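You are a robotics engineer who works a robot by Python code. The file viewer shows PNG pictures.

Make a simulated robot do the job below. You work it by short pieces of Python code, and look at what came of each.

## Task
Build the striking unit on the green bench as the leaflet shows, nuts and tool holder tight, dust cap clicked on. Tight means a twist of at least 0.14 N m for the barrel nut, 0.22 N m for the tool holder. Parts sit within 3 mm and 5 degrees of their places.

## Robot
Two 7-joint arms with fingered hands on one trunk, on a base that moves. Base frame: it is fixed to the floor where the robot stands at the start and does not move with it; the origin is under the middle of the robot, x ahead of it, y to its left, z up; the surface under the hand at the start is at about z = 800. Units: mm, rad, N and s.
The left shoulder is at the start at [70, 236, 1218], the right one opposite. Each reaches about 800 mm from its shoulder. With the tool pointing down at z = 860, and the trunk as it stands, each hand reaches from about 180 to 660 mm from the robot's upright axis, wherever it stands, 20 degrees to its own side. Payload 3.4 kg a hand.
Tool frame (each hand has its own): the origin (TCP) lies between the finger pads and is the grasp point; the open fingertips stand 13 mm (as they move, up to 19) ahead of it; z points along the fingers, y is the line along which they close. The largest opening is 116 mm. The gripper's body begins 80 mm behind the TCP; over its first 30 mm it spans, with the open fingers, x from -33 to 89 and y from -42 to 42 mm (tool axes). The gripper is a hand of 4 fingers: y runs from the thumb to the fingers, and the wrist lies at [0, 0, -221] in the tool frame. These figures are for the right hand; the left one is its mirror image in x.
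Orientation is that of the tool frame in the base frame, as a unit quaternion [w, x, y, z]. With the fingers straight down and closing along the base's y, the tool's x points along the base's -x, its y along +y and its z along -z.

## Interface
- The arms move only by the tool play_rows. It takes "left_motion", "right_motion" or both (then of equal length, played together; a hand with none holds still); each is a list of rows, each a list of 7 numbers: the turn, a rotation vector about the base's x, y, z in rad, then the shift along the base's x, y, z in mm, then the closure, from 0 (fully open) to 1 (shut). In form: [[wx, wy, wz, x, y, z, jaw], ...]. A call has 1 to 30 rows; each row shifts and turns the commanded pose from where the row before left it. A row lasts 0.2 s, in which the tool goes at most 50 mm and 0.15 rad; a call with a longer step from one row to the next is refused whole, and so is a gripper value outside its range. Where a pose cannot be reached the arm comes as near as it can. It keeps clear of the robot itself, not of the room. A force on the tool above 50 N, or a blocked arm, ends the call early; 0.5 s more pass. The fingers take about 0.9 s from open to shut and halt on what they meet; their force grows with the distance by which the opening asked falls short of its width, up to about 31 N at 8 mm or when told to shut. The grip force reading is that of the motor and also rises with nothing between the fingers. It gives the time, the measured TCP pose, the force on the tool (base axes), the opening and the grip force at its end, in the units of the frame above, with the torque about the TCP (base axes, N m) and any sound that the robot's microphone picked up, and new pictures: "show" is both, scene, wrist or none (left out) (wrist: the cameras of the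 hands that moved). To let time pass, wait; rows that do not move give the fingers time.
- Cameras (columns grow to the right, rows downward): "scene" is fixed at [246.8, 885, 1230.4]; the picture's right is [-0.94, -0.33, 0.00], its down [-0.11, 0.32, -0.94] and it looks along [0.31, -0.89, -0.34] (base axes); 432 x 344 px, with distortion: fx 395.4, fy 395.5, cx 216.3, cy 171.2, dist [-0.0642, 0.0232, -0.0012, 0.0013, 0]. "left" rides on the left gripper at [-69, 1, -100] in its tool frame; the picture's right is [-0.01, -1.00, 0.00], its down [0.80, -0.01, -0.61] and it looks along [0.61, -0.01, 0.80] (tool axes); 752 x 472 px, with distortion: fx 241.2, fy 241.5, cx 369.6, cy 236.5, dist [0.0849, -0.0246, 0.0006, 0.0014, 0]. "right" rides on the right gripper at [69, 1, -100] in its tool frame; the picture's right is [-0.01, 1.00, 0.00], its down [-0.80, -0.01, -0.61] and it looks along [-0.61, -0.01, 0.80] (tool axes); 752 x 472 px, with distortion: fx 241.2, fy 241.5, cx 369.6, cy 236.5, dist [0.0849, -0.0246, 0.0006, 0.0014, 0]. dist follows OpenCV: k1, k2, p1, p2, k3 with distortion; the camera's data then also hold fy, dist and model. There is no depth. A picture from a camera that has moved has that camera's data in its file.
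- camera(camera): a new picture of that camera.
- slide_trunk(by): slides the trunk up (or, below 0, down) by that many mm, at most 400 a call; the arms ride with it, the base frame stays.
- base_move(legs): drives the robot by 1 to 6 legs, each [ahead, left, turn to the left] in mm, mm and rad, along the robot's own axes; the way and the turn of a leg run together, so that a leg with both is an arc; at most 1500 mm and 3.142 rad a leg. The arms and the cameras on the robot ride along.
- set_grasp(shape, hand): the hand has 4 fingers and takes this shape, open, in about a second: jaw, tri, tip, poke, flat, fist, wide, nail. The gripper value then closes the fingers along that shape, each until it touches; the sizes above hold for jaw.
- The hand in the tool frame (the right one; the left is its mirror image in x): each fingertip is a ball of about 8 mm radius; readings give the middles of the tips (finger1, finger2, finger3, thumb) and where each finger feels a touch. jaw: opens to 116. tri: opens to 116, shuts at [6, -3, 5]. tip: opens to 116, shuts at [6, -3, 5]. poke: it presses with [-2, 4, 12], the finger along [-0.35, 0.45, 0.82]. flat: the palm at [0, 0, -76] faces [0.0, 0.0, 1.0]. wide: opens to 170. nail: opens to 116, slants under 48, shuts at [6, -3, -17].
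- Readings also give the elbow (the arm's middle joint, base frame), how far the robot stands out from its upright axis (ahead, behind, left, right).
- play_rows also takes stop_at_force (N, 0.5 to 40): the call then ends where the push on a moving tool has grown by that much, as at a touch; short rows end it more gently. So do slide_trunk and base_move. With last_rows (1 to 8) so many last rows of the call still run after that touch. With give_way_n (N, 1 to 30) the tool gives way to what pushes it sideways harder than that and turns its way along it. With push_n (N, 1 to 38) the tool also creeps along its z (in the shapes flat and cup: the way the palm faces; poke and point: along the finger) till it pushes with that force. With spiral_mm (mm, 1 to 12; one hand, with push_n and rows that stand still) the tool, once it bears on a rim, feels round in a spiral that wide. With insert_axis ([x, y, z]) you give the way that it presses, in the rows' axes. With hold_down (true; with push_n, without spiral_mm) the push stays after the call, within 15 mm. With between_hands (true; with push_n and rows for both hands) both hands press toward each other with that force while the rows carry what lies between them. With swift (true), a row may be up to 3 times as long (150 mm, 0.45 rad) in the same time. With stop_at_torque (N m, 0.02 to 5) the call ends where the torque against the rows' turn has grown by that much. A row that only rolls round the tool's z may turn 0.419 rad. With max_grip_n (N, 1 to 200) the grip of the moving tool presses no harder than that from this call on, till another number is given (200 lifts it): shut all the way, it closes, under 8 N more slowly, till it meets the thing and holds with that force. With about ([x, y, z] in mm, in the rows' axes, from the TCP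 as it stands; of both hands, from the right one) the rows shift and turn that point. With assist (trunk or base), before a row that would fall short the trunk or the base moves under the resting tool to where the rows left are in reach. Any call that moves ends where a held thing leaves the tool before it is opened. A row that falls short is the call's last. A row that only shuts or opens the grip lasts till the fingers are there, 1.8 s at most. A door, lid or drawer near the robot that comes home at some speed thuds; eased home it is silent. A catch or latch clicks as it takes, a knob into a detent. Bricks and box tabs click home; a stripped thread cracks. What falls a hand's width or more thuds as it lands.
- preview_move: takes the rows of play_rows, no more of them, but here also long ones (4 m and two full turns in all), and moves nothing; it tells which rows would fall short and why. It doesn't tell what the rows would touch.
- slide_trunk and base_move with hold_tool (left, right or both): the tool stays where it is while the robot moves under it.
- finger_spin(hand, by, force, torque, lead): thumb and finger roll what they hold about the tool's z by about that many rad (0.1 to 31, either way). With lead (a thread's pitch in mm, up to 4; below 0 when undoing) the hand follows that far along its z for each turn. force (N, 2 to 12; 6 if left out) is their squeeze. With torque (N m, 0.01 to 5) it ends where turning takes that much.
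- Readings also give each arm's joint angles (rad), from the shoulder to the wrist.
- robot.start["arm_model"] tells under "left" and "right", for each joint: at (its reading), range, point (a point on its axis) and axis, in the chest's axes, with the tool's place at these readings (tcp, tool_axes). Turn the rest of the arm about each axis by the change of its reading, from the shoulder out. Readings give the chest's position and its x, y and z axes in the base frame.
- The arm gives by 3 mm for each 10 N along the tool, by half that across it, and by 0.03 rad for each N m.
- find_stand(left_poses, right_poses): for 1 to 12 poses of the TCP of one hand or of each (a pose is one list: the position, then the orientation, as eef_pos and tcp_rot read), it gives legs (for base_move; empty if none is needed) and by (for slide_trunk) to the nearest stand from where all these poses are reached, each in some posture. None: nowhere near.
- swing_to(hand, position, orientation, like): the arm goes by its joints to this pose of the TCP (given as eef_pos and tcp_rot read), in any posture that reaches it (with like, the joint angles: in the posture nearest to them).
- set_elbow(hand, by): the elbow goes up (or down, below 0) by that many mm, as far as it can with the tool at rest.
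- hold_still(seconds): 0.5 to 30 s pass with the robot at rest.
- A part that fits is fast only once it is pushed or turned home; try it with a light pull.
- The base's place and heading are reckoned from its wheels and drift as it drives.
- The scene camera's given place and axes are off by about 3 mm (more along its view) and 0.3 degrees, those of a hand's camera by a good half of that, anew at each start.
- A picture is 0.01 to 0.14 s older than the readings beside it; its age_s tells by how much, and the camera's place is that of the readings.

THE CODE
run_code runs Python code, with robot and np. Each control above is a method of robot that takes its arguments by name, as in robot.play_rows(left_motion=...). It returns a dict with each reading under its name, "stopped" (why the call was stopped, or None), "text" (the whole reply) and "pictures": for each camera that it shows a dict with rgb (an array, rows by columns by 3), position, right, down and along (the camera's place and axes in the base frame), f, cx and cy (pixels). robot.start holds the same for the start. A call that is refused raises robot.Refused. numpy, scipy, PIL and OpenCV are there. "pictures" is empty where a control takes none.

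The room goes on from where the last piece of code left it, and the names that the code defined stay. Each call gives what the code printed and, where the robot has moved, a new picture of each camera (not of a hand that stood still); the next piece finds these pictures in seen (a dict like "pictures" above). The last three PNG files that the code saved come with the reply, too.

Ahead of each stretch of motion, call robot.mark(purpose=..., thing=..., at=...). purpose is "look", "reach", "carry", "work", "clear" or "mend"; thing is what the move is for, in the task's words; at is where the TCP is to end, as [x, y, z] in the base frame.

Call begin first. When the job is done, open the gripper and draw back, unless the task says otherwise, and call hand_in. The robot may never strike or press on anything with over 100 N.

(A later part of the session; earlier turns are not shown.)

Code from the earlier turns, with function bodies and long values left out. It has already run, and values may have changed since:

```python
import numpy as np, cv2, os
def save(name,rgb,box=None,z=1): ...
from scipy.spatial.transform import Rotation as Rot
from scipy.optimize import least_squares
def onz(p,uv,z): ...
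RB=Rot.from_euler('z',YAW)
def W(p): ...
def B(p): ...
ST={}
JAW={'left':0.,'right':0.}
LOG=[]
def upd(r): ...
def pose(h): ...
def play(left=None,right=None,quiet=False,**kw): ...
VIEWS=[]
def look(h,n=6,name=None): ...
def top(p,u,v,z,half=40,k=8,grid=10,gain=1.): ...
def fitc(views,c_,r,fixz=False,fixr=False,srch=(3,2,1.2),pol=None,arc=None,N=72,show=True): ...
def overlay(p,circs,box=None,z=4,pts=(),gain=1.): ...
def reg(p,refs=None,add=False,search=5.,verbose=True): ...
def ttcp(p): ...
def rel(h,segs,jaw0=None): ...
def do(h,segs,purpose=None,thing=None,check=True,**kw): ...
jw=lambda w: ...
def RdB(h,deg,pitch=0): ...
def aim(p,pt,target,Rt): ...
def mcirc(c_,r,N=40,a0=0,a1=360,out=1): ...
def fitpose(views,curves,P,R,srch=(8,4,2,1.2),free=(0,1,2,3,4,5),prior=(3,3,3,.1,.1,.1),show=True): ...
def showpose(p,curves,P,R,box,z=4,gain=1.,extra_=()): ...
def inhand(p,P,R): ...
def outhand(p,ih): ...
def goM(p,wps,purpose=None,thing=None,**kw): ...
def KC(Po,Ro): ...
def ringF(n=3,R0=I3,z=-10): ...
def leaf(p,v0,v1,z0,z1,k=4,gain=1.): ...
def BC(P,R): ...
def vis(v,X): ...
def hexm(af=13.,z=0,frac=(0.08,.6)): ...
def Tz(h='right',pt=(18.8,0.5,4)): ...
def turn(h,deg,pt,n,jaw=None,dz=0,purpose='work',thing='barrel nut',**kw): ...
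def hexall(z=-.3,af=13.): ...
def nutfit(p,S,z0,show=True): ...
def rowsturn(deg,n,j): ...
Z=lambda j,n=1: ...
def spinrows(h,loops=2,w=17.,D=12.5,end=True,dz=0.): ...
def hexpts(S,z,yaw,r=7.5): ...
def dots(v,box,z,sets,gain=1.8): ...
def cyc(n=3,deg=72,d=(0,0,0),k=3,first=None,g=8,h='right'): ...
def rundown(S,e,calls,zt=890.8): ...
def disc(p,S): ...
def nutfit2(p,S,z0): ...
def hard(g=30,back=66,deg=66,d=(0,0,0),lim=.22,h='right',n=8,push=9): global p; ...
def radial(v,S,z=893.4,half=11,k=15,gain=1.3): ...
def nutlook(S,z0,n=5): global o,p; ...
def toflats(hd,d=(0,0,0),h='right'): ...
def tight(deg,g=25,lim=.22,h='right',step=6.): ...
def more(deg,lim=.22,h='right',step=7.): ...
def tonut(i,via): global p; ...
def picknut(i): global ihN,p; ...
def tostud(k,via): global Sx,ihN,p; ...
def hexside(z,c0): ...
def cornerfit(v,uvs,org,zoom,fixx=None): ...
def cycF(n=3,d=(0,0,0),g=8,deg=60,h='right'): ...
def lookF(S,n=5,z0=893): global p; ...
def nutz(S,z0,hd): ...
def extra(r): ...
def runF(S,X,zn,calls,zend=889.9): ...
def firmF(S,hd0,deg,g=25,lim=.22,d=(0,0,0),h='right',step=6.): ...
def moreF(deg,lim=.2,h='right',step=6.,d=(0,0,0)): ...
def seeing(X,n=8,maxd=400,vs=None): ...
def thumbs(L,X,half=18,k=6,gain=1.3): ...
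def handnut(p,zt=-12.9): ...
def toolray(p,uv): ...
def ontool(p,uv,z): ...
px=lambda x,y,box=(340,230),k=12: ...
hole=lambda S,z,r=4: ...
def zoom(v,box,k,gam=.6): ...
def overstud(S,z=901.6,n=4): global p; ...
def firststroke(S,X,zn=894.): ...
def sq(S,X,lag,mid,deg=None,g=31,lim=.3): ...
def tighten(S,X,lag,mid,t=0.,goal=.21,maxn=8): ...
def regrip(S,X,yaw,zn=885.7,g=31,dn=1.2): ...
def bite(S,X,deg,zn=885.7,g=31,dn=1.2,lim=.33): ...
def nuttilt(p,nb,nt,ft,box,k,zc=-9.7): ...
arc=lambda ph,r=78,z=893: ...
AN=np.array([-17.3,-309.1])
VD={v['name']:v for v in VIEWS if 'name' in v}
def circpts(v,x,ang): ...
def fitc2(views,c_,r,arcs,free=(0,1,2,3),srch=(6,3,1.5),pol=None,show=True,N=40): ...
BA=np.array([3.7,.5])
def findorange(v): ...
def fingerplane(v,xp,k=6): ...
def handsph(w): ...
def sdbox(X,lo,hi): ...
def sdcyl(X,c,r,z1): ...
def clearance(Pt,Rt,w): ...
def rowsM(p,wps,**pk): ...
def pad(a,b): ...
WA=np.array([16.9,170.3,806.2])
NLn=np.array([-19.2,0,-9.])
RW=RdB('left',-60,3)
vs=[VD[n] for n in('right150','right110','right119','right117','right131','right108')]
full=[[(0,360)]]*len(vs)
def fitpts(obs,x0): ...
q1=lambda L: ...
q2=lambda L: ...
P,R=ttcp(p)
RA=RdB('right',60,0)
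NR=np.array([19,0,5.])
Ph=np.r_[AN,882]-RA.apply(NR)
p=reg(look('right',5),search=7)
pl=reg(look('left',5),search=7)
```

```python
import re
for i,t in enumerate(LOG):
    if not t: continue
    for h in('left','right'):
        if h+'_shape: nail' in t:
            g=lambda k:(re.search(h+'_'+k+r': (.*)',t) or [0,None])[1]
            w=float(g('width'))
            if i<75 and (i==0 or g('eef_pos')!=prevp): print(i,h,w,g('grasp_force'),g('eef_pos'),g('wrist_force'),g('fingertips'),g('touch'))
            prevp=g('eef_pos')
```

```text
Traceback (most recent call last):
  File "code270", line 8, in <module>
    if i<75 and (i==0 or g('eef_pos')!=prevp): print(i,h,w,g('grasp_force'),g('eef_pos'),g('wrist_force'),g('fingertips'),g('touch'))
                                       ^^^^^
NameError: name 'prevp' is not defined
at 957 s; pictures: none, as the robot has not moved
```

```python
prevp=None;cnt=0
for i,t in enumerate(LOG):
    if not t: continue
    h='right'
    if h+'_shape: nail' in t and cnt<32:
        g=lambda k:(re.search(h+'_'+k+r': (.*)',t) or [0,None])[1]
        w=float(g('width'))
        if g('eef_pos')!=prevp: print(i,w,g('grasp_force'),g('eef_pos'),g('wrist_force'),g('fingertips'),g('touch'));cnt+=1
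        prevp=g('eef_pos')
```

```text
1 115.9 0.0 [457.5, -224.6, 1172.8] [-0.5, -0.4, 0.8] [[18.4, 66.0, 5.5], [-18.9, 65.7, 5.2], [-19.3, -66.3, 4.9], [18.8, -66.5, 5.3]] None
2 115.9 0.0 [671.8, -173.9, 1127.4] [0.5, -0.3, 0.5] [[18.4, 66.0, 5.5], [-18.9, 65.7, 5.2], [-19.3, -66.3, 4.9], [18.8, -66.5, 5.3]] None
3 115.9 0.1 [684.1, -147.4, 1127.3] [-1.2, -0.1, 0.1] [[18.4, 66.0, 5.5], [-18.9, 65.7, 5.2], [-19.3, -66.3, 4.9], [18.8, -66.5, 5.3]] None
4 115.9 0.0 [493.5, -368.9, 1031.5] [0.3, 0.6, -0.5] [[18.4, 66.0, 5.5], [-18.9, 65.7, 5.2], [-19.3, -66.3, 4.9], [18.8, -66.5, 5.3]] None
5 35.5 3.2 [545.3, -417.3, 984.0] [1.1, -0.1, 0.5] [[19.3, 25.4, -15.9], [-18.3, 25.5, -15.6], [-18.7, -25.5, -15.9], [18.3, -24.5, -17.3]] None
6 31.8 0.0 [546.2, -415.7, 984.7] [0.1, -0.2, 1.1] [[19.3, 23.6, -17.5], [-18.6, 23.9, -17.3], [-18.1, -23.9, -16.6], [18.8, -23.6, -17.0]] None
7 31.8 0.1 [546.1, -415.8, 984.7] [-0.3, 0.4, 0.1] [[19.3, 23.6, -17.5], [-18.6, 23.9, -17.3], [-18.1, -23.9, -16.6], [18.8, -23.6, -17.0]] None
8 31.8 0.1 [546.3, -415.8, 984.6] [0.9, -0.3, 0.2] [[19.3, 23.6, -17.5], [-18.6, 23.9, -17.3], [-18.1, -23.9, -16.6], [18.8, -23.6, -17.0]] None
9 31.8 0.0 [546.3, -415.7, 984.6] [0.1, 0.2, 0.1] [[19.3, 23.6, -17.5], [-18.6, 23.9, -17.3], [-18.1, -23.9, -16.6], [18.8, -23.6, -17.0]] None
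10 31.8 0.0 [546.2, -415.7, 984.6] [0.0, 0.0, 0.7] [[19.3, 23.6, -17.5], [-18.6, 23.9, -17.3], [-18.1, -23.9, -16.6], [18.8, -23.6, -17.0]] None
11 32.0 0.0 [544.2, -416.3, 985.1] [0.1, 0.6, 0.0] [[19.3, 23.6, -17.5], [-18.6, 23.9, -17.3], [-18.1, -23.9, -16.6], [18.8, -23.6, -17.0]] None
12 32.0 0.2 [628.8, -502.0, 945.2] [-0.5, -0.7, 0.1] [[19.3, 23.6, -17.5], [-18.6, 23.9, -17.3], [-18.1, -23.9, -16.6], [18.8, -23.6, -17.0]] None
13 34.7 0.0 [657.4, -529.9, 818.6] [-0.8, 0.2, 0.0] [[19.0, 25.7, -17.1], [-19.1, 25.1, -17.3], [-18.7, -24.2, -17.0], [19.2, -25.9, -17.0]] None
14 34.7 0.1 [658.7, -528.7, 796.9] [-0.3, 0.3, -0.6] [[19.0, 25.7, -17.1], [-19.1, 25.1, -17.3], [-18.7, -24.2, -17.0], [19.2, -25.9, -17.0]] None
15 34.3 0.0 [659.5, -528.7, 793.5] [-0.9, -0.4, 1.8] [[19.0, 25.7, -17.1], [-19.1, 25.1, -17.3], [-18.7, -24.2, -17.0], [19.2, -25.9, -17.0]] [-, -, -, [22.7, -23.9, -7.5]]
16 8.0 5.0 [659.4, -528.8, 793.0] [-1.1, 1.4, 2.9] [[19.3, 13.4, -17.8], [-19.4, 6.7, -16.7], [-18.6, -7.1, -17.1], [19.7, -14.1, -18.7]] [[18.9, 10.9, -9.8], -, -, [19.1, -10.9, -10.1]]
17 7.6 5.5 [659.9, -528.7, 813.8] [-0.7, 0.1, -1.0] [[18.7, 14.6, -17.2], [-19.7, 5.5, -18.0], [-19.4, -5.8, -17.9], [19.7, -14.1, -18.7]] [[19.2, 11.5, -9.1], -, -, [18.5, -11.0, -9.2]]
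18 7.4 8.4 [650.8, -521.6, 865.6] [-0.3, 0.7, -1.7] [[18.7, 14.6, -17.2], [-18.6, 6.5, -18.9], [-18.9, -5.5, -18.5], [19.6, -14.6, -16.5]] [[19.4, 10.4, -8.8], -, -, [19.7, -11.2, -9.1]]
19 7.4 8.0 [552.6, -73.1, 897.5] [0.9, 0.0, -0.1] [[18.7, 14.6, -17.2], [-18.6, 6.5, -18.9], [-18.9, -5.5, -18.5], [19.6, -14.6, -16.5]] [[23.6, 10.7, -9.2], -, -, [22.0, -12.0, -8.8]]
20 7.4 8.2 [552.3, -71.3, 885.1] [-0.4, -0.4, -0.9] [[18.7, 14.6, -17.2], [-18.6, 6.5, -18.9], [-18.9, -5.5, -18.5], [19.6, -14.6, -16.5]] [[23.0, 11.0, -8.4], -, -, [22.0, -12.2, -9.2]]
21 7.4 8.1 [552.2, -72.6, 880.4] [-0.2, -0.3, -0.5] [[18.7, 14.6, -17.2], [-18.6, 6.5, -18.9], [-18.9, -5.5, -18.5], [19.6, -14.6, -16.5]] [[23.0, 10.9, -9.1], -, -, [21.6, -11.5, -8.2]]
22 7.6 0.0 [553.8, -71.8, 879.2] [-0.5, -0.4, 5.9] [[18.7, 14.6, -17.2], [-18.1, 7.5, -18.1], [-18.9, -5.5, -18.5], [19.6, -14.6, -16.5]] [-, -, [-15.6, -1.9, -14.3], -]
23 28.4 0.1 [543.7, -383.6, 839.4] [0.2, 0.0, 0.3] [[18.6, 21.6, -16.9], [-19.6, 23.2, -16.4], [-19.1, -21.8, -17.3], [18.9, -22.7, -16.6]] None
24 28.4 0.1 [544.8, -384.0, 841.7] [-0.3, 0.0, 0.1] [[18.6, 21.6, -16.9], [-19.6, 23.2, -16.4], [-19.1, -21.8, -17.3], [18.9, -22.7, -16.6]] None
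25 28.4 0.0 [544.9, -383.9, 841.7] [-0.2, 0.0, 0.2] [[18.6, 21.6, -16.9], [-19.6, 23.2, -16.4], [-19.1, -21.8, -17.3], [18.9, -22.7, -16.6]] None
26 28.4 0.0 [544.7, -384.0, 841.7] [0.3, 0.1, 0.6] [[18.6, 21.6, -16.9], [-19.6, 23.2, -16.4], [-19.1, -21.8, -17.3], [18.9, -22.7, -16.6]] None
27 28.4 0.0 [544.9, -383.9, 841.8] [0.0, 0.2, 0.2] [[18.6, 21.6, -16.9], [-19.6, 23.2, -16.4], [-19.1, -21.8, -17.3], [18.9, -22.7, -16.6]] None
28 28.4 0.2 [545.0, -383.6, 841.8] [-0.1, -0.4, -0.4] [[18.6, 21.6, -16.9], [-19.6, 23.2, -16.4], [-19.1, -21.8, -17.3], [18.9, -22.7, -16.6]] None
29 28.4 0.1 [543.2, -384.4, 797.5] [0.0, -0.5, 0.2] [[18.6, 21.6, -16.9], [-19.6, 23.2, -16.4], [-19.1, -21.8, -17.3], [18.9, -22.7, -16.6]] None
30 28.0 0.1 [543.4, -385.6, 792.7] [-0.2, -0.8, 2.0] [[18.6, 21.6, -16.9], [-19.6, 23.2, -16.4], [-19.1, -21.8, -17.3], [18.9, -22.7, -16.6]] [-, -, -, [23.0, -20.6, -8.3]]
31 15.9 3.9 [543.4, -385.3, 792.8] [0.5, -0.4, 1.4] [[19.4, 19.6, -18.3], [-19.1, 7.1, -17.0], [-18.4, -6.8, -17.8], [18.9, -20.5, -18.3]] [[18.9, 14.7, -12.4], -, -, [19.7, -15.2, -11.9]]
32 13.8 3.2 [543.0, -384.5, 816.2] [1.4, 0.2, 0.4] [[20.4, 18.2, -18.4], [-20.1, 7.7, -18.1], [-19.0, -5.7, -18.3], [19.1, -18.1, -18.1]] [[20.2, 16.5, -8.3], -, -, [20.7, -16.1, -9.9]]
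at 957 s; pictures: none, as the robot has not moved
```

```python
WA=np.array([16.6,170.1,806.1]);NLn=np.array([-19.1,0,-8.])
d,w=aim(pl,NLn,np.r_[WA[:2],803+7],RW);print(d)
r=do('left',[((d[0],d[1],d[2]*.55),w,jw(41),4),((0,0,d[2]*.45),None,None,3),((0,0,0),None,None,1)],'reach','washer')
pl=reg(look('left',5),search=5);P,R=ttcp(pl);X=P+R.apply(NLn);print('nails',X,ST['left_fingertips'])
x=fitc([pl],WA,8.6,srch=(2,1.5,1),fixz=True);print('off',x[:2]-X[:2])
```

```text
[  0.07   2.69 -51.85]
left B [ 25.25 153.59 799.8 ] head -59.8 z [0.023, -0.05, -0.998] w 42.3 g 0.1 F [ 0.11 -0.08 -0.7 ] T [0.005, -0.03, -0.02] 
   q [0.977, 0.672, -1.946, 1.833, -2.332, 1.002, 1.997] elbow [ -30.69  416.13 1189.1 ] t 958.9 stop: None
left275 reg n 386 corr [ 0.85 -0.38  0.22] [0.31 1.87 0.97] med 0.29
nails [ 16.93 169.59 809.51] [[-19.0, 25.2, -15.2], [19.3, 26.3, -15.4], [19.1, -26.5, -15.1], [-19.2, -26.0, -15.1]]
c [ 16.55 170.09 806.1 ] dia 17.05 n 72 med 0.11
off [-0.38  0.5 ]
at 959 s; pictures: scene, left
```

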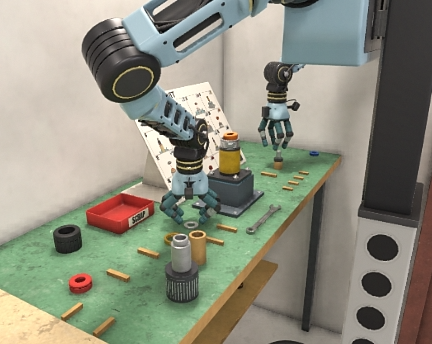

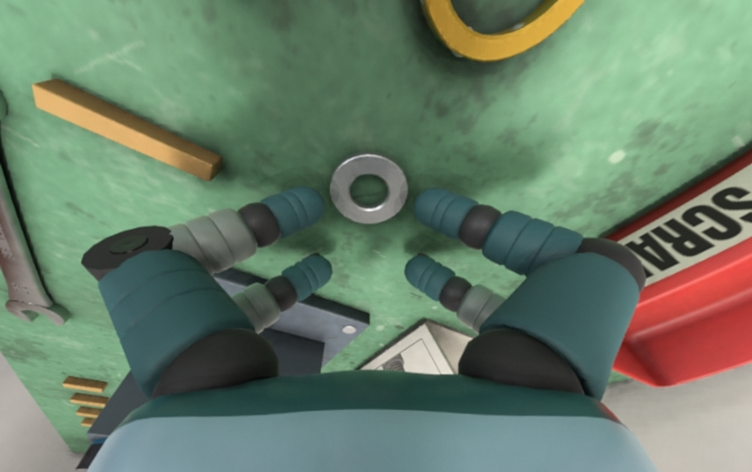

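```python
j=JAW['left']
rows=rel('left',[((-.4,.5,-3),None,None,1)])+Z(j,6)
r=play(left=rows,push_n=6);print(ST['left_fingertips'])
r=play(left=Z(1.,3),max_grip_n=8,push_n=4);print(ST['left_fingertips'])
r=do('left',[((0,0,9),None,None,3),((0,0,0),None,None,1)],'carry','washer');print(ST['left_fingertips'])
pl=reg(look('left',6),search=5);P,R=ttcp(pl)
WSH=[(mcirc((0,0,0),8.6),None),(mcirc((0,0,0),16.8,a0=-120,a1=0),None),(mcirc((0,0,0),16.8,a0=60,a1=180),None)]
Pn,Rn=fitpose([pl],WSH,P+R.apply([-19.1,0,-11]),Rot.identity(),srch=(4,2,1.2),free=(0,1,3,4));print('in hand',inhand(pl,Pn,Rn)[0])
save('a.png',showpose(pl,WSH,Pn,Rn,(290,130,450,270),6))
```

```text
left B [ 24.49 152.65 795.  ] head -59.7 z [0.023, -0.046, -0.999] w 40.4 g 0.0 F [-0.68 -0.21  4.5 ] T [0.079, 0.013, -0.01] 
   q [0.963, 0.661, -1.946, 1.81, -2.337, 0.995, 1.995] elbow [ -33.02  413.62 1186.  ] t 960.5 stop: None
  > left_touch: [[-22.8, 26.7, -6.3], -, -, [-23.0, -25.3, -6.9]]
[[-19.2, 27.0, -15.8], [18.7, 27.0, -14.9], [19.0, -27.2, -15.2], [-18.4, -25.7, -16.3]]
left B [ 23.87 152.15 793.9 ] head -59.8 z [0.023, -0.049, -0.999] w 21.2 g 0.1 F [-0.03  0.2   1.6 ] T [0.026, 0.025, 0.01] 
   q [0.96, 0.66, -1.948, 1.806, -2.34, 0.99, 1.993] elbow [ -32.25  415.77 1183.  ] t 961.8 stop: None
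  > left_touch: [[-20.3, 18.3, -10.9], -, -, [-18.4, -16.1, -12.4]]
[[-19.3, 21.2, -16.8], [19.8, 13.9, -17.1], [18.4, -15.2, -16.3], [-18.9, -19.7, -18.8]]
left B [ 25.01 154.46 802.1 ] head -59.8 z [0.024, -0.051, -0.998] w 0.0 g 8.6 F [ 0.61 -0.61  0.1 ] T [0.01, 0.002, 0.04] 
   q [0.972, 0.677, -1.941, 1.838, -2.334, 1.005, 1.993] elbow [ -31.86  415.23 1187.8 ] t 964.1 stop: None
[[-18.9, 5.5, -18.5], [18.7, 5.0, -15.9], [18.8, -5.8, -15.7], [-18.9, -5.1, -18.7]]
left276 reg n 344 corr [ 0.67 -0.53  1.24] [0.45 2.09 0.15] med 0.38
pose [ 15.71 170.92 813.45] rot deg [-14.93   4.98  -0.65] n 65 med 0.32
in hand [-20.08   0.65 -11.05]
box (290, 130, 450, 270) z 6
at 964 s; pictures: scene, left, a.png
```

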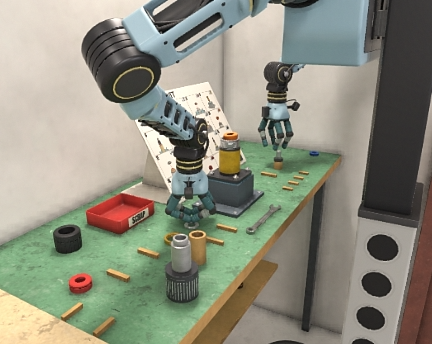

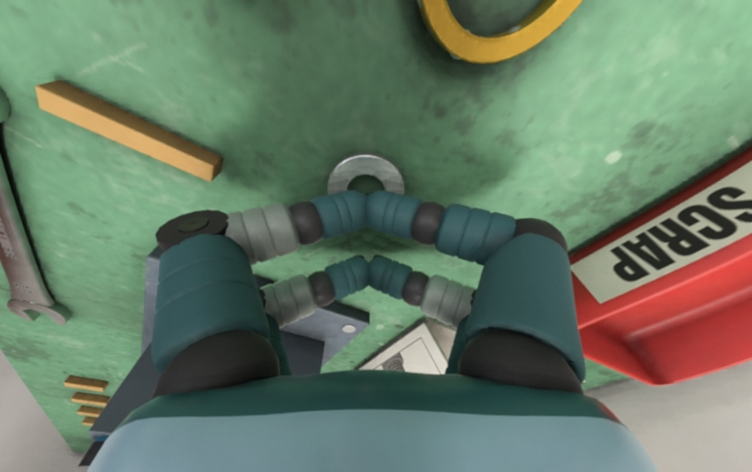

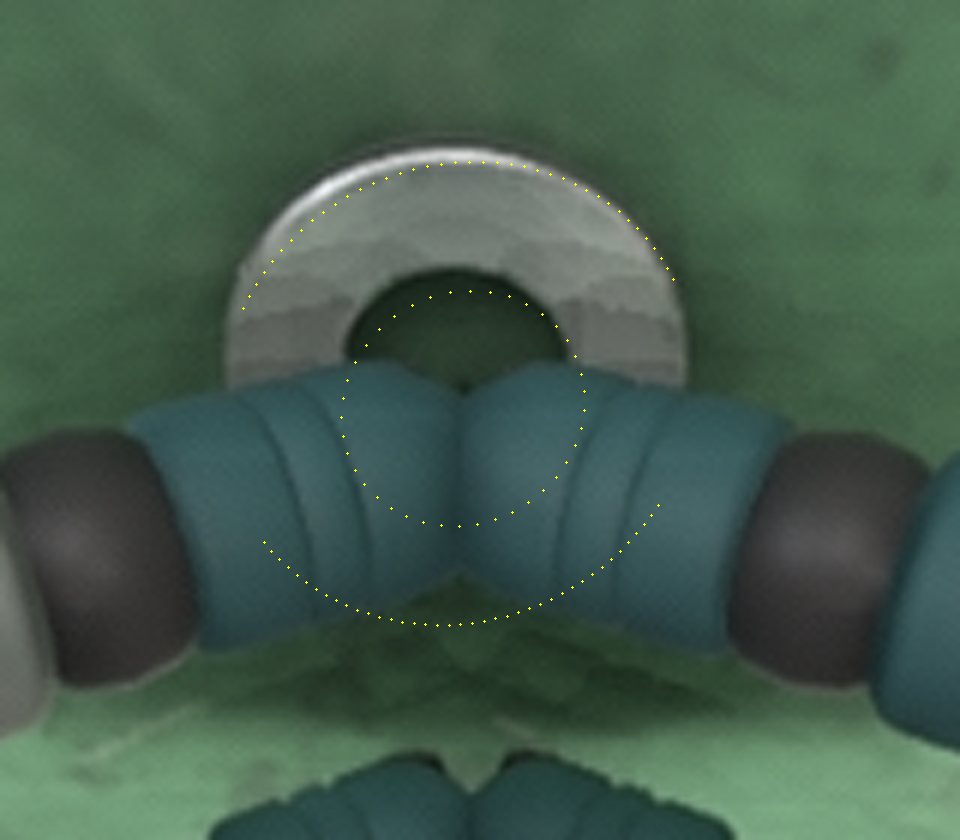

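```python
robot.mark(purpose='mend',thing='washer',at=(pose('left')[0]+[0,0,-8]).tolist())
r=play(left=Z(jw(41),2),quiet=True)
pl=reg(look('left',5),search=4,verbose=False);P,R=ttcp(pl);X=P+R.apply(NLn)
x=fitc([pl],WA,8.6,srch=(3,1.5,1),fixz=True);print('nails',X,'off',x[:2]-X[:2])
rows=rel('left',[((*(x[:2]-X[:2]),805.5-X[2]),None,None,2)])+Z(jw(41),6)
r=play(left=rows,push_n=7);print(ST['left_fingertips'])
r=play(left=Z(1.,10),max_grip_n=8,push_n=4);print(ST['left_fingertips'])
pl=reg(look('left',5),search=4,verbose=False);save('a.png',zoom(pl,(290,130,450,270),6,.8))
```

```text
c [ 15.67 169.6  806.1 ] dia 17.09 n 71 med 0.12
nails [ 16.9  170.37 810.41] off [-1.23 -0.76]
left B [ 23.15 152.84 795.9 ] head -59.8 z [0.022, -0.042, -0.999] w 40.6 g 0.1 F [-1.21  1.22  5.8 ] T [0.171, 0.007, 0.02] 
   q [0.956, 0.66, -1.941, 1.812, -2.346, 1.005, 1.997] elbow [ -31.74  413.83 1182.9 ] t 967.2 stop: None
  > left_touch: [[-22.8, 25.0, -6.3], -, -, [-23.6, -25.9, -5.9]]
[[-19.2, 26.2, -15.9], [19.2, 26.3, -16.2], [19.5, -26.4, -15.1], [-18.8, -25.3, -16.7]]
left B [ 24.28 152.11 792.7 ] head -59.8 z [0.023, -0.044, -0.999] w 15.1 g 8.3 F [-0.66  0.3   5.7 ] T [0.048, 0.079, 0.01] 
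   q [0.953, 0.66, -1.939, 1.806, -2.344, 0.998, 1.993] elbow [ -32.45  413.21 1183.5 ] t 969.9 stop: None
  > left_touch: [[-17.3, 16.7, -10.8], -, -, [-19.8, -15.5, -10.9]]
[[-19.0, 19.3, -18.3], [18.8, 6.2, -19.1], [19.0, -6.0, -17.8], [-20.0, -18.5, -17.8]]
at 970 s; pictures: scene, left, a.png
```

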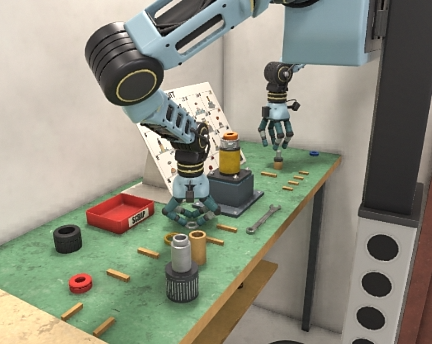

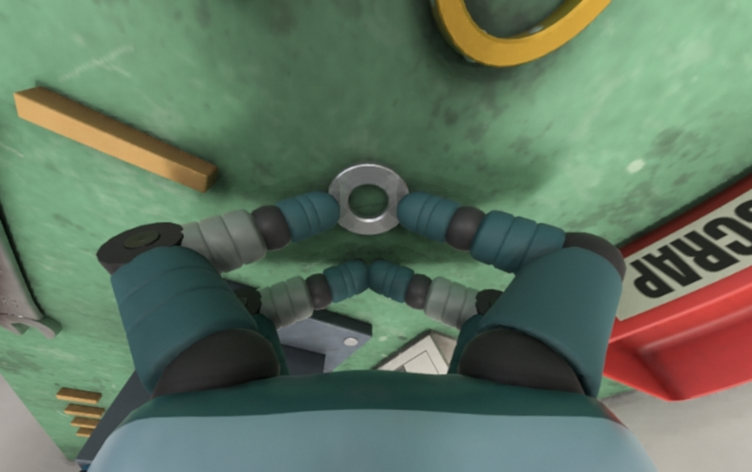

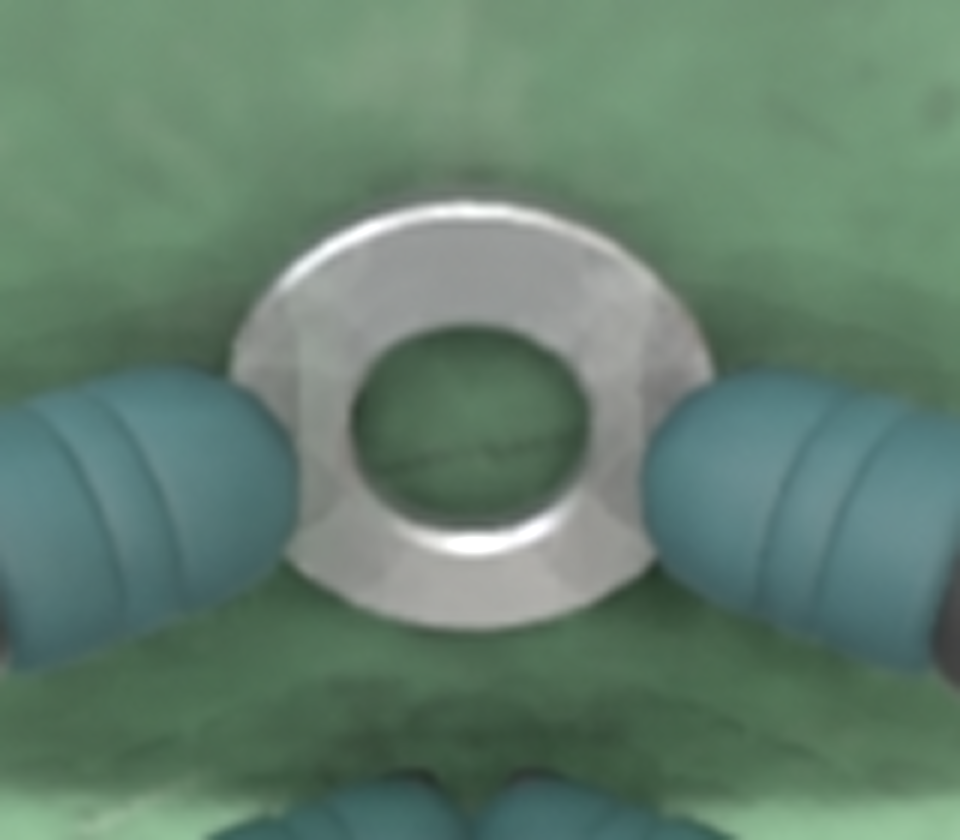

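```python
r=do('left',[((0,0,12),None,None,3),((0,0,0),None,None,1)],'carry','washer');print(ST['left_fingertips'])
pl=reg(look('left',6),search=5);P,R=ttcp(pl)
WSH=[(mcirc((0,0,0),8.6),None),(mcirc((0,0,0),16.8,a0=-100,a1=-20),None),(mcirc((0,0,0),16.6,a0=60,a1=180),None)]
Pn,Rn=fitpose([pl],WSH,P+R.apply([-19.1,0,-11]),Rot.identity(),srch=(4,2,1.2),free=(0,1,3,4));print('in hand',inhand(pl,Pn,Rn)[0])
save('a.png',showpose(pl,WSH,Pn,Rn,(290,130,450,270),6))
```

```text
left B [ 22.44 152.22 803.4 ] head -59.9 z [0.023, -0.049, -0.999] w 14.4 g 8.3 F [ 0.36  0.26 -0.7 ] T [0.01, 0.002, 0.03] 
   q [0.967, 0.681, -1.932, 1.848, -2.342, 1.019, 1.997] elbow [ -32.21  413.65 1185.2 ] t 971.0 stop: None
  > left_touch: [[-16.1, 17.0, -9.1], -, -, [-20.3, -15.8, -10.0]]
[[-18.7, 18.6, -17.2], [18.8, 6.2, -19.1], [19.0, -6.0, -17.8], [-20.0, -18.5, -17.8]]
left279 reg n 395 corr [ 0.79 -0.52 -0.01] [ 0.35  1.77 -0.37] med 0.3
pose [ 14.98 169.08 814.87] rot deg [-1.56 -4.1   0.06] n 123 med 0.29
in hand [-18.58   0.48 -10.97]
box (290, 130, 450, 270) z 6
at 971 s; pictures: scene, left, a.png
```

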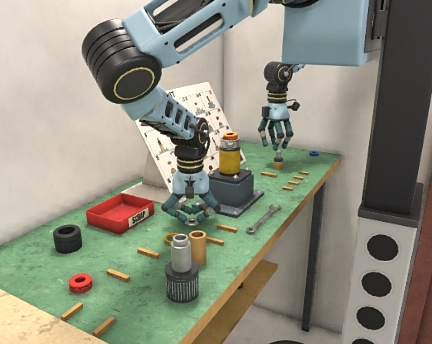

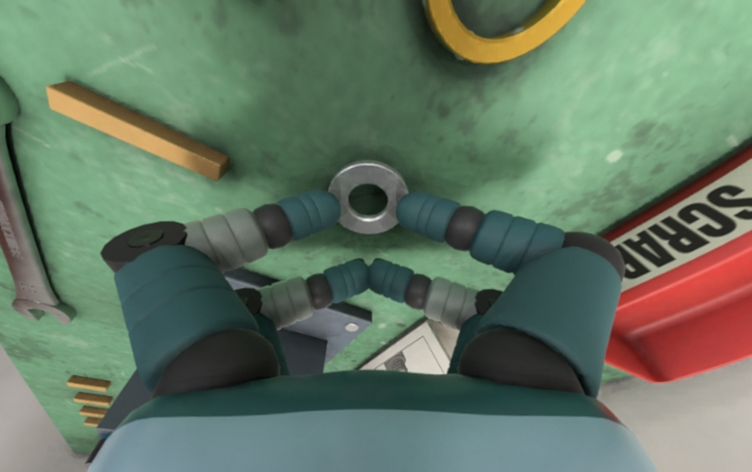

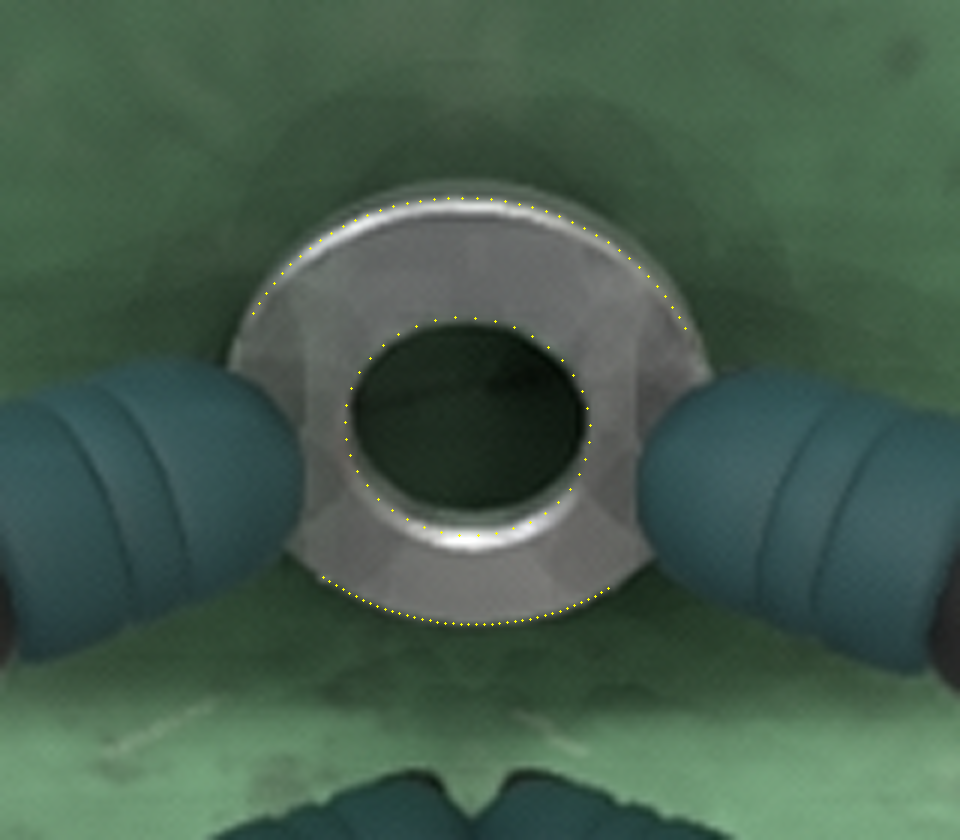

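```python
ih=inhand(pl,Pn,Rot.identity());Ph=np.r_[BA,1002]-RW.apply(ih[0]);print(Ph)
r=goM(pl,[(P+[0,-8,70],None),([19,105,972],None),([15,40,Ph[2]+5],None),(Ph,RW)],'carry','washer',pk=dict(step=23,smooth=20))
pl=reg(look('left',6),search=7);P,R=ttcp(pl);print(ST['left_fingertips'])
Pn,Rn=fitpose([pl],WSH,*outhand(pl,ih),srch=(4,2,1.2),free=(0,1,3,4));print('in hand',inhand(pl,Pn,Rn)[0],'off',BA-Pn[:2])
save('a.png',showpose(pl,WSH,Pn,Rn,(290,120,450,270),6,extra_=[(*BA,986.5,17.6)]))
```

```text
[ 13.68 -15.83 992.02]
left B [ 12.07 -15.78 990.4 ] head -59.6 z [0.023, -0.046, -0.999] w 13.5 g 7.8 F [ 0.31 -0.66 -0.8 ] T [0.033, -0.015, 0.02] 
   q [1.215, 0.22, -1.665, 1.97, -1.99, 1.511, 2.299] elbow [  38.09  297.47 1231.2 ] t 974.5 stop: None
  > left_touch: [[-17.3, 16.9, -10.1], -, -, [-16.2, -15.8, -8.7]]
left280 reg n 438 corr [ 1.22 -0.39 -0.56] [ 2.3   0.77 -0.78] med 0.29
[[-19.5, 19.4, -17.5], [19.4, 5.8, -17.9], [19.0, -6.0, -17.8], [-19.6, -18.1, -17.4]]
pose [   4.41    0.32 1001.84] rot deg [ 0.33 -0.2   0.05] n 122 med 0.17
in hand [-18.43   0.12 -10.96] off [-0.71  0.18]
box (290, 120, 450, 270) z 6
at 974 s; pictures: scene, left, a.png
```

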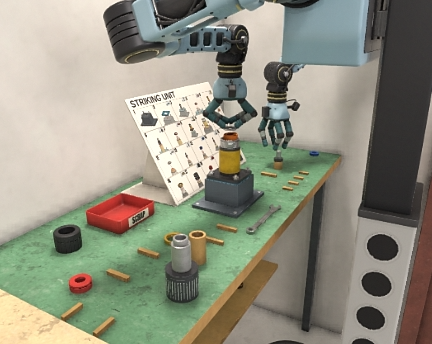

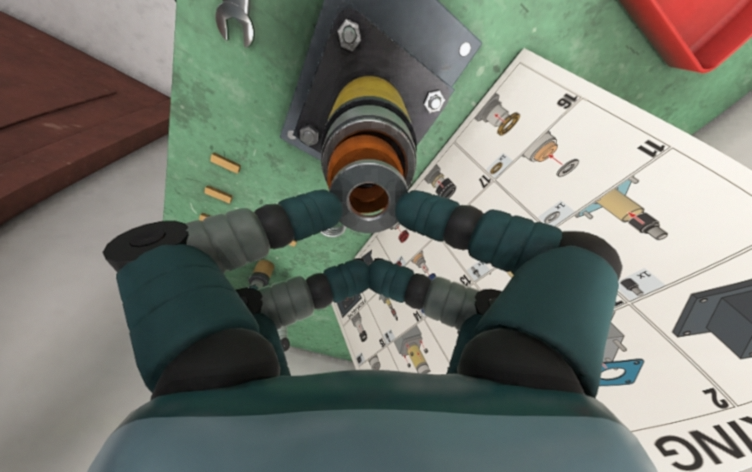

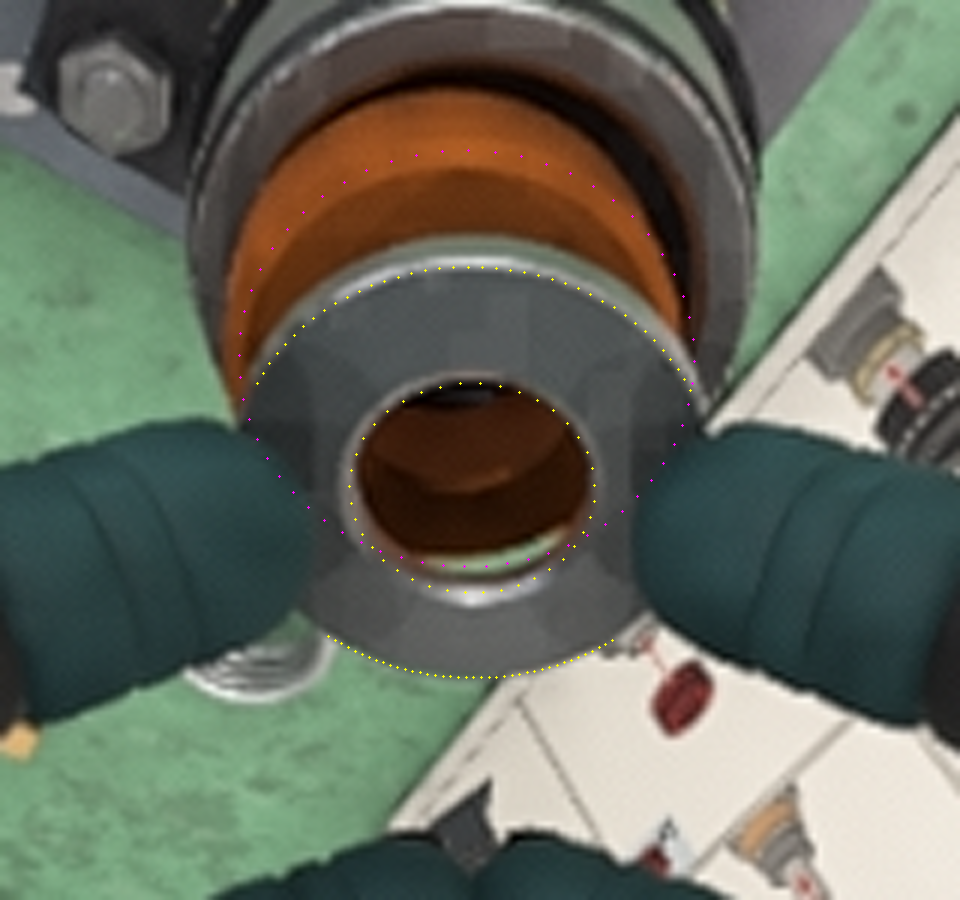

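```python
q=lambda L,box=(290,120),k=6:[px(a,b,box,k) for a,b in L]
def fitpz(v,U,z,x0,fixr=False):
    X=B(onz(v,np.array(U,float),z))
    f=lambda x:np.hypot(X[:,0]-x[0],X[:,1]-x[1])-(x0[2] if fixr else x[2])
    rr=least_squares(f,x0[:2] if fixr else x0);print('z',z,rr.x.round(2),'rms %.2f'%rr.fun.std());return rr.x
print('rim outer');x=fitc2([pl],(*BA,975.8),22.2,[[(50,190)]],free=(0,1,3),srch=(2,1.5))
print('ring top near');x=fitc2([pl],(3,0,986.5),17.2,[[(60,180)]],free=(0,1),srch=(3,1.5))
save('a.png',np.hstack([top(pl,*BA,975.8,half=30,k=10,gain=1.6),top(pl,*BA,986.5,half=30,k=10,gain=1.6)]))
save('b.png',np.hstack([top(VIEWS[272],*BA,975.8,half=30,k=10,gain=1.4),top(VIEWS[272],*BA,986.5,half=30,k=10,gain=1.4)]))
```

```text
rim outer
c [  2.03   1.07 975.8 ] dia 43.06 n 25 med 0.39
ring top near
c [  3.7   -0.56 986.5 ] dia 34.40 n 37 med 0.25
at 974 s; pictures: a.png, b.png
```

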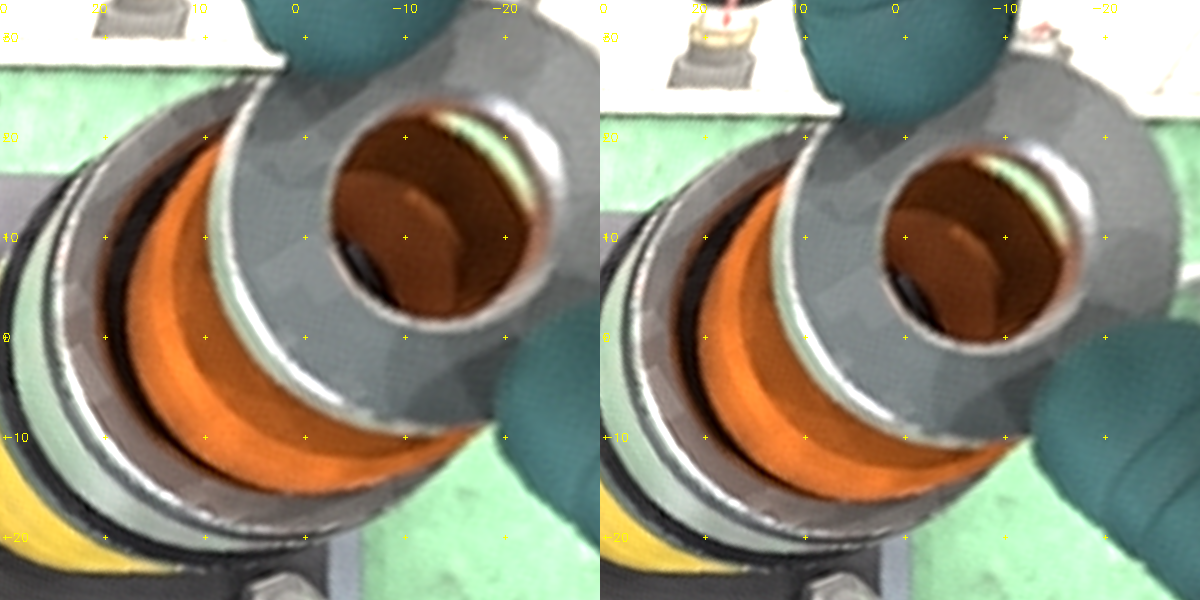

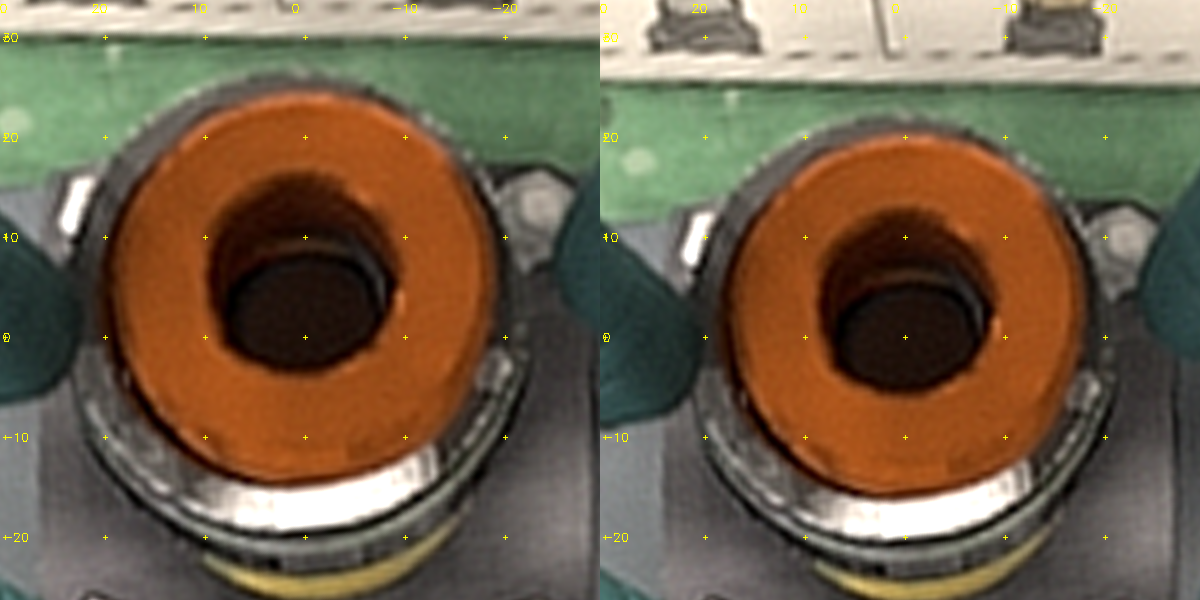

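```python
ih=inhand(pl,Pn,Rot.identity())
d=np.r_[BA+[-.5,-.8],992.0]-Pn;print(d)
r=do('left',[(d,None,None,4),((0,0,0),None,None,1)],'carry','washer')
pl=reg(look('left',6),search=4,verbose=False)
Pn,Rn=fitpose([pl],WSH,*outhand(pl,ih),srch=(3,2,1.2),free=(0,1,3,4));print('in hand',inhand(pl,Pn,Rn)[0],'off',BA-Pn[:2])
save('a.png',showpose(pl,WSH,Pn,Rn,(290,120,450,270),6,extra_=[(*BA,975.8,22.2)]))
```

```text
[-1.21 -0.62 -9.84]
left B [ 10.44 -16.35 981.  ] head -59.9 z [0.025, -0.045, -0.999] w 13.5 g 7.8 F [ 0.46  0.89 -0.6 ] T [-0.007, -0.021, 0.02] 
   q [1.199, 0.218, -1.684, 1.96, -2.014, 1.494, 2.299] elbow [  38.74  299.09 1222.4 ] t 975.7 stop: None
  > left_touch: [[-17.2, 17.2, -9.1], -, -, [-15.7, -15.3, -8.4]]
pose [  3.21  -0.33 991.6 ] rot deg [ 0.18 -0.25 -0.04] n 123 med 0.20
in hand [-18.41   0.18 -10.96] off [0.49 0.83]
box (290, 120, 450, 270) z 6
at 976 s; pictures: scene, left, a.png
```

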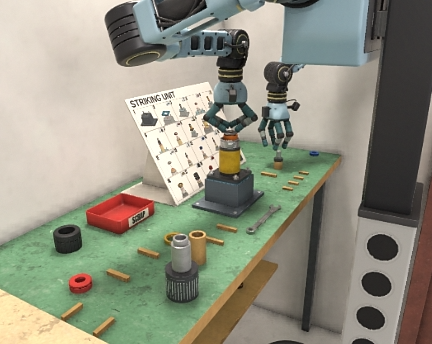

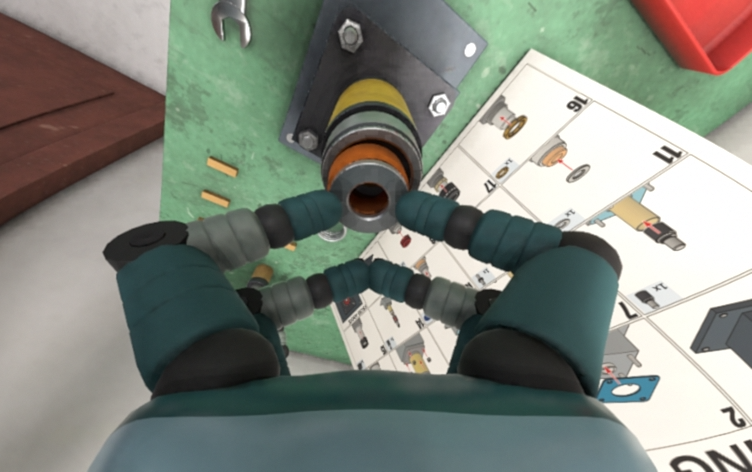

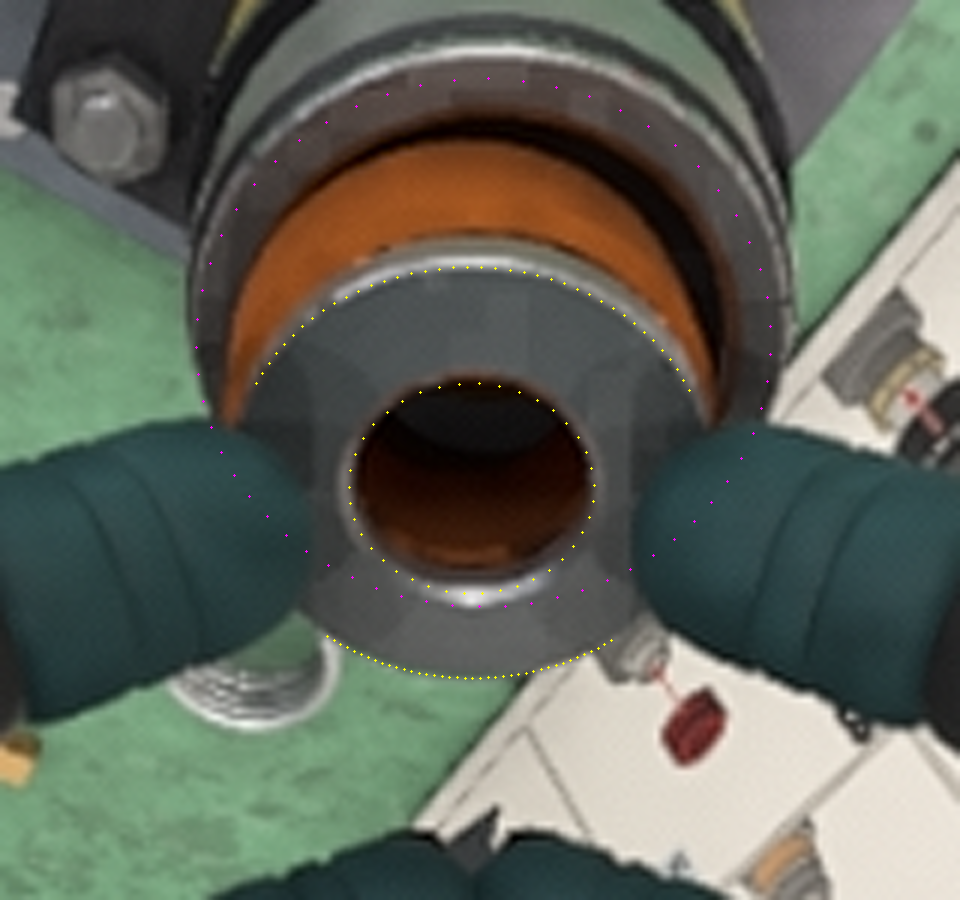

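```python
rows=rel('left',[((0,0,-1.5),None,None,1)])+Z(1.,5)
r=play(left=rows,push_n=2.5,insert_axis=[0,0,-1])
if ST['left_wrist_force'][2]>1 and ST['left_width']>10:
    rows=[[0,0,0,*map(float,RB.apply([.5,.3,0])),1.] for _ in range(3)]+Z(1.,3)
    robot.mark(purpose='work',thing='washer',at=pose('left')[0].tolist())
    r=play(left=rows,push_n=2.5,insert_axis=[0,0,-1])
pl=reg(look('left',6),search=4,verbose=False)
Pn,Rn=fitpose([pl],WSH,*outhand(pl,ih),srch=(3,2,1.2),free=(0,1,3,4));print('in hand',inhand(pl,Pn,Rn)[0],'off',BA-Pn[:2])
save('a.png',showpose(pl,WSH,Pn,Rn,(290,120,450,270),6,extra_=[(*BA,975.8,22.2)]))
```

```text
left B [  9.94 -16.43 977.6 ] head -60.0 z [0.022, -0.048, -0.999] w 12.7 g 8.2 F [ 0.36 -0.96  2.7 ] T [0.076, 0.032, -0.03] 
   q [1.196, 0.218, -1.689, 1.955, -2.019, 1.489, 2.295] elbow [  35.06  295.56 1223.2 ] t 977.0 stop: None
  > left_touch: [[-17.8, 16.1, -8.7], -, -, [-18.3, -15.6, -8.5]]
left B [ 10.31 -15.56 977.6 ] head -59.8 z [0.022, -0.048, -0.999] w 12.7 g 7.7 F [-1.48 -0.85  1.8 ] T [0.033, 0.046, 0.01] 
   q [1.196, 0.222, -1.688, 1.953, -2.018, 1.487, 2.292] elbow [  37.9   298.65 1222.7 ] t 978.4 stop: None
  > left_touch: [[-18.2, 16.7, -9.2], -, -, [-18.2, -16.1, -9.4]]
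pose [  3.98   0.19 988.54] rot deg [0.87 0.73 0.02] n 122 med 0.18
in hand [-18.13   0.35 -10.95] off [-0.28  0.31]
box (290, 120, 450, 270) z 6
at 978 s; pictures: scene, left, a.png
```

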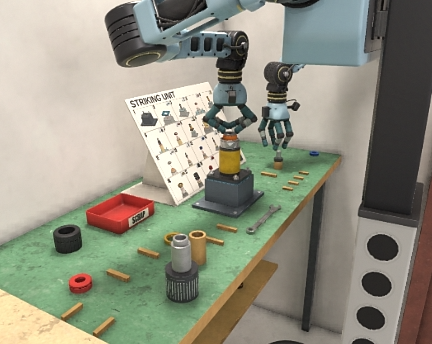

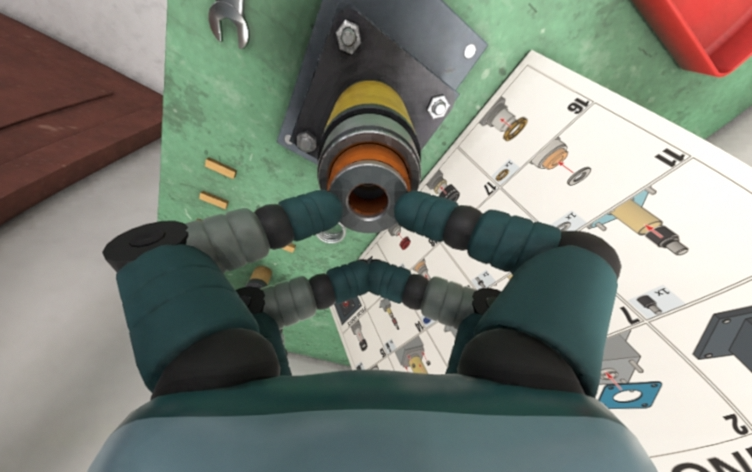

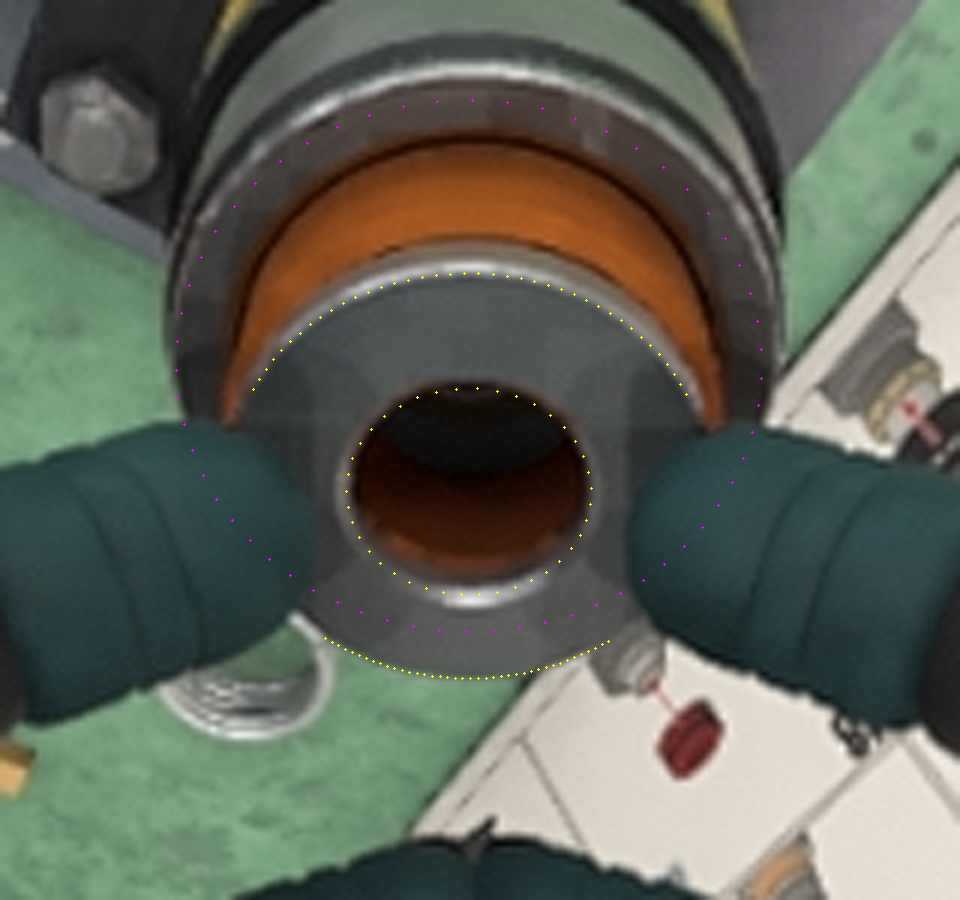

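```python
robot.mark(purpose='clear',thing='washer',at=(pose('left')[0]+[0,0,14]).tolist())
rows=[[0,0,0,0,0,.5,jw(36)],[0,0,0,0,0,1.0,jw(42)],[0,0,0,0,0,1.0,jw(42)]]+rel('left',[((0,0,14),None,jw(44),3)],jw(42))
r=play(left=rows)
pl=reg(look('left',6),search=4,verbose=False)
WSH2=[(mcirc((0,0,0),8.6),None),(mcirc((0,0,0),16.7),None)]
Pn,Rn=fitpose([pl],WSH2,np.r_[BA,988.6],Rot.identity(),srch=(3,2,1.2),free=(0,1,3,4))
save('a.png',showpose(pl,WSH2,Pn,Rn,(290,100,450,250),6,extra_=[(*BA,975.8,22.2)]))
```

```text
left B [ 12.09 -15.27 992.3 ] head -59.8 z [0.023, -0.049, -0.999] w 42.8 g 0.1 F [-0.68 -0.21 -0.2 ] T [0.002, -0.01, 0.0] 
   q [1.215, 0.223, -1.66, 1.977, -1.99, 1.515, 2.299] elbow [  36.07  300.59 1228.7 ] t 980.9 stop: None
pose [  3.98   0.68 988.6 ] rot deg [-0.08  0.58 -0.  ] n 79 med 0.42
box (290, 100, 450, 250) z 6
at 981 s; pictures: scene, left, a.png
```

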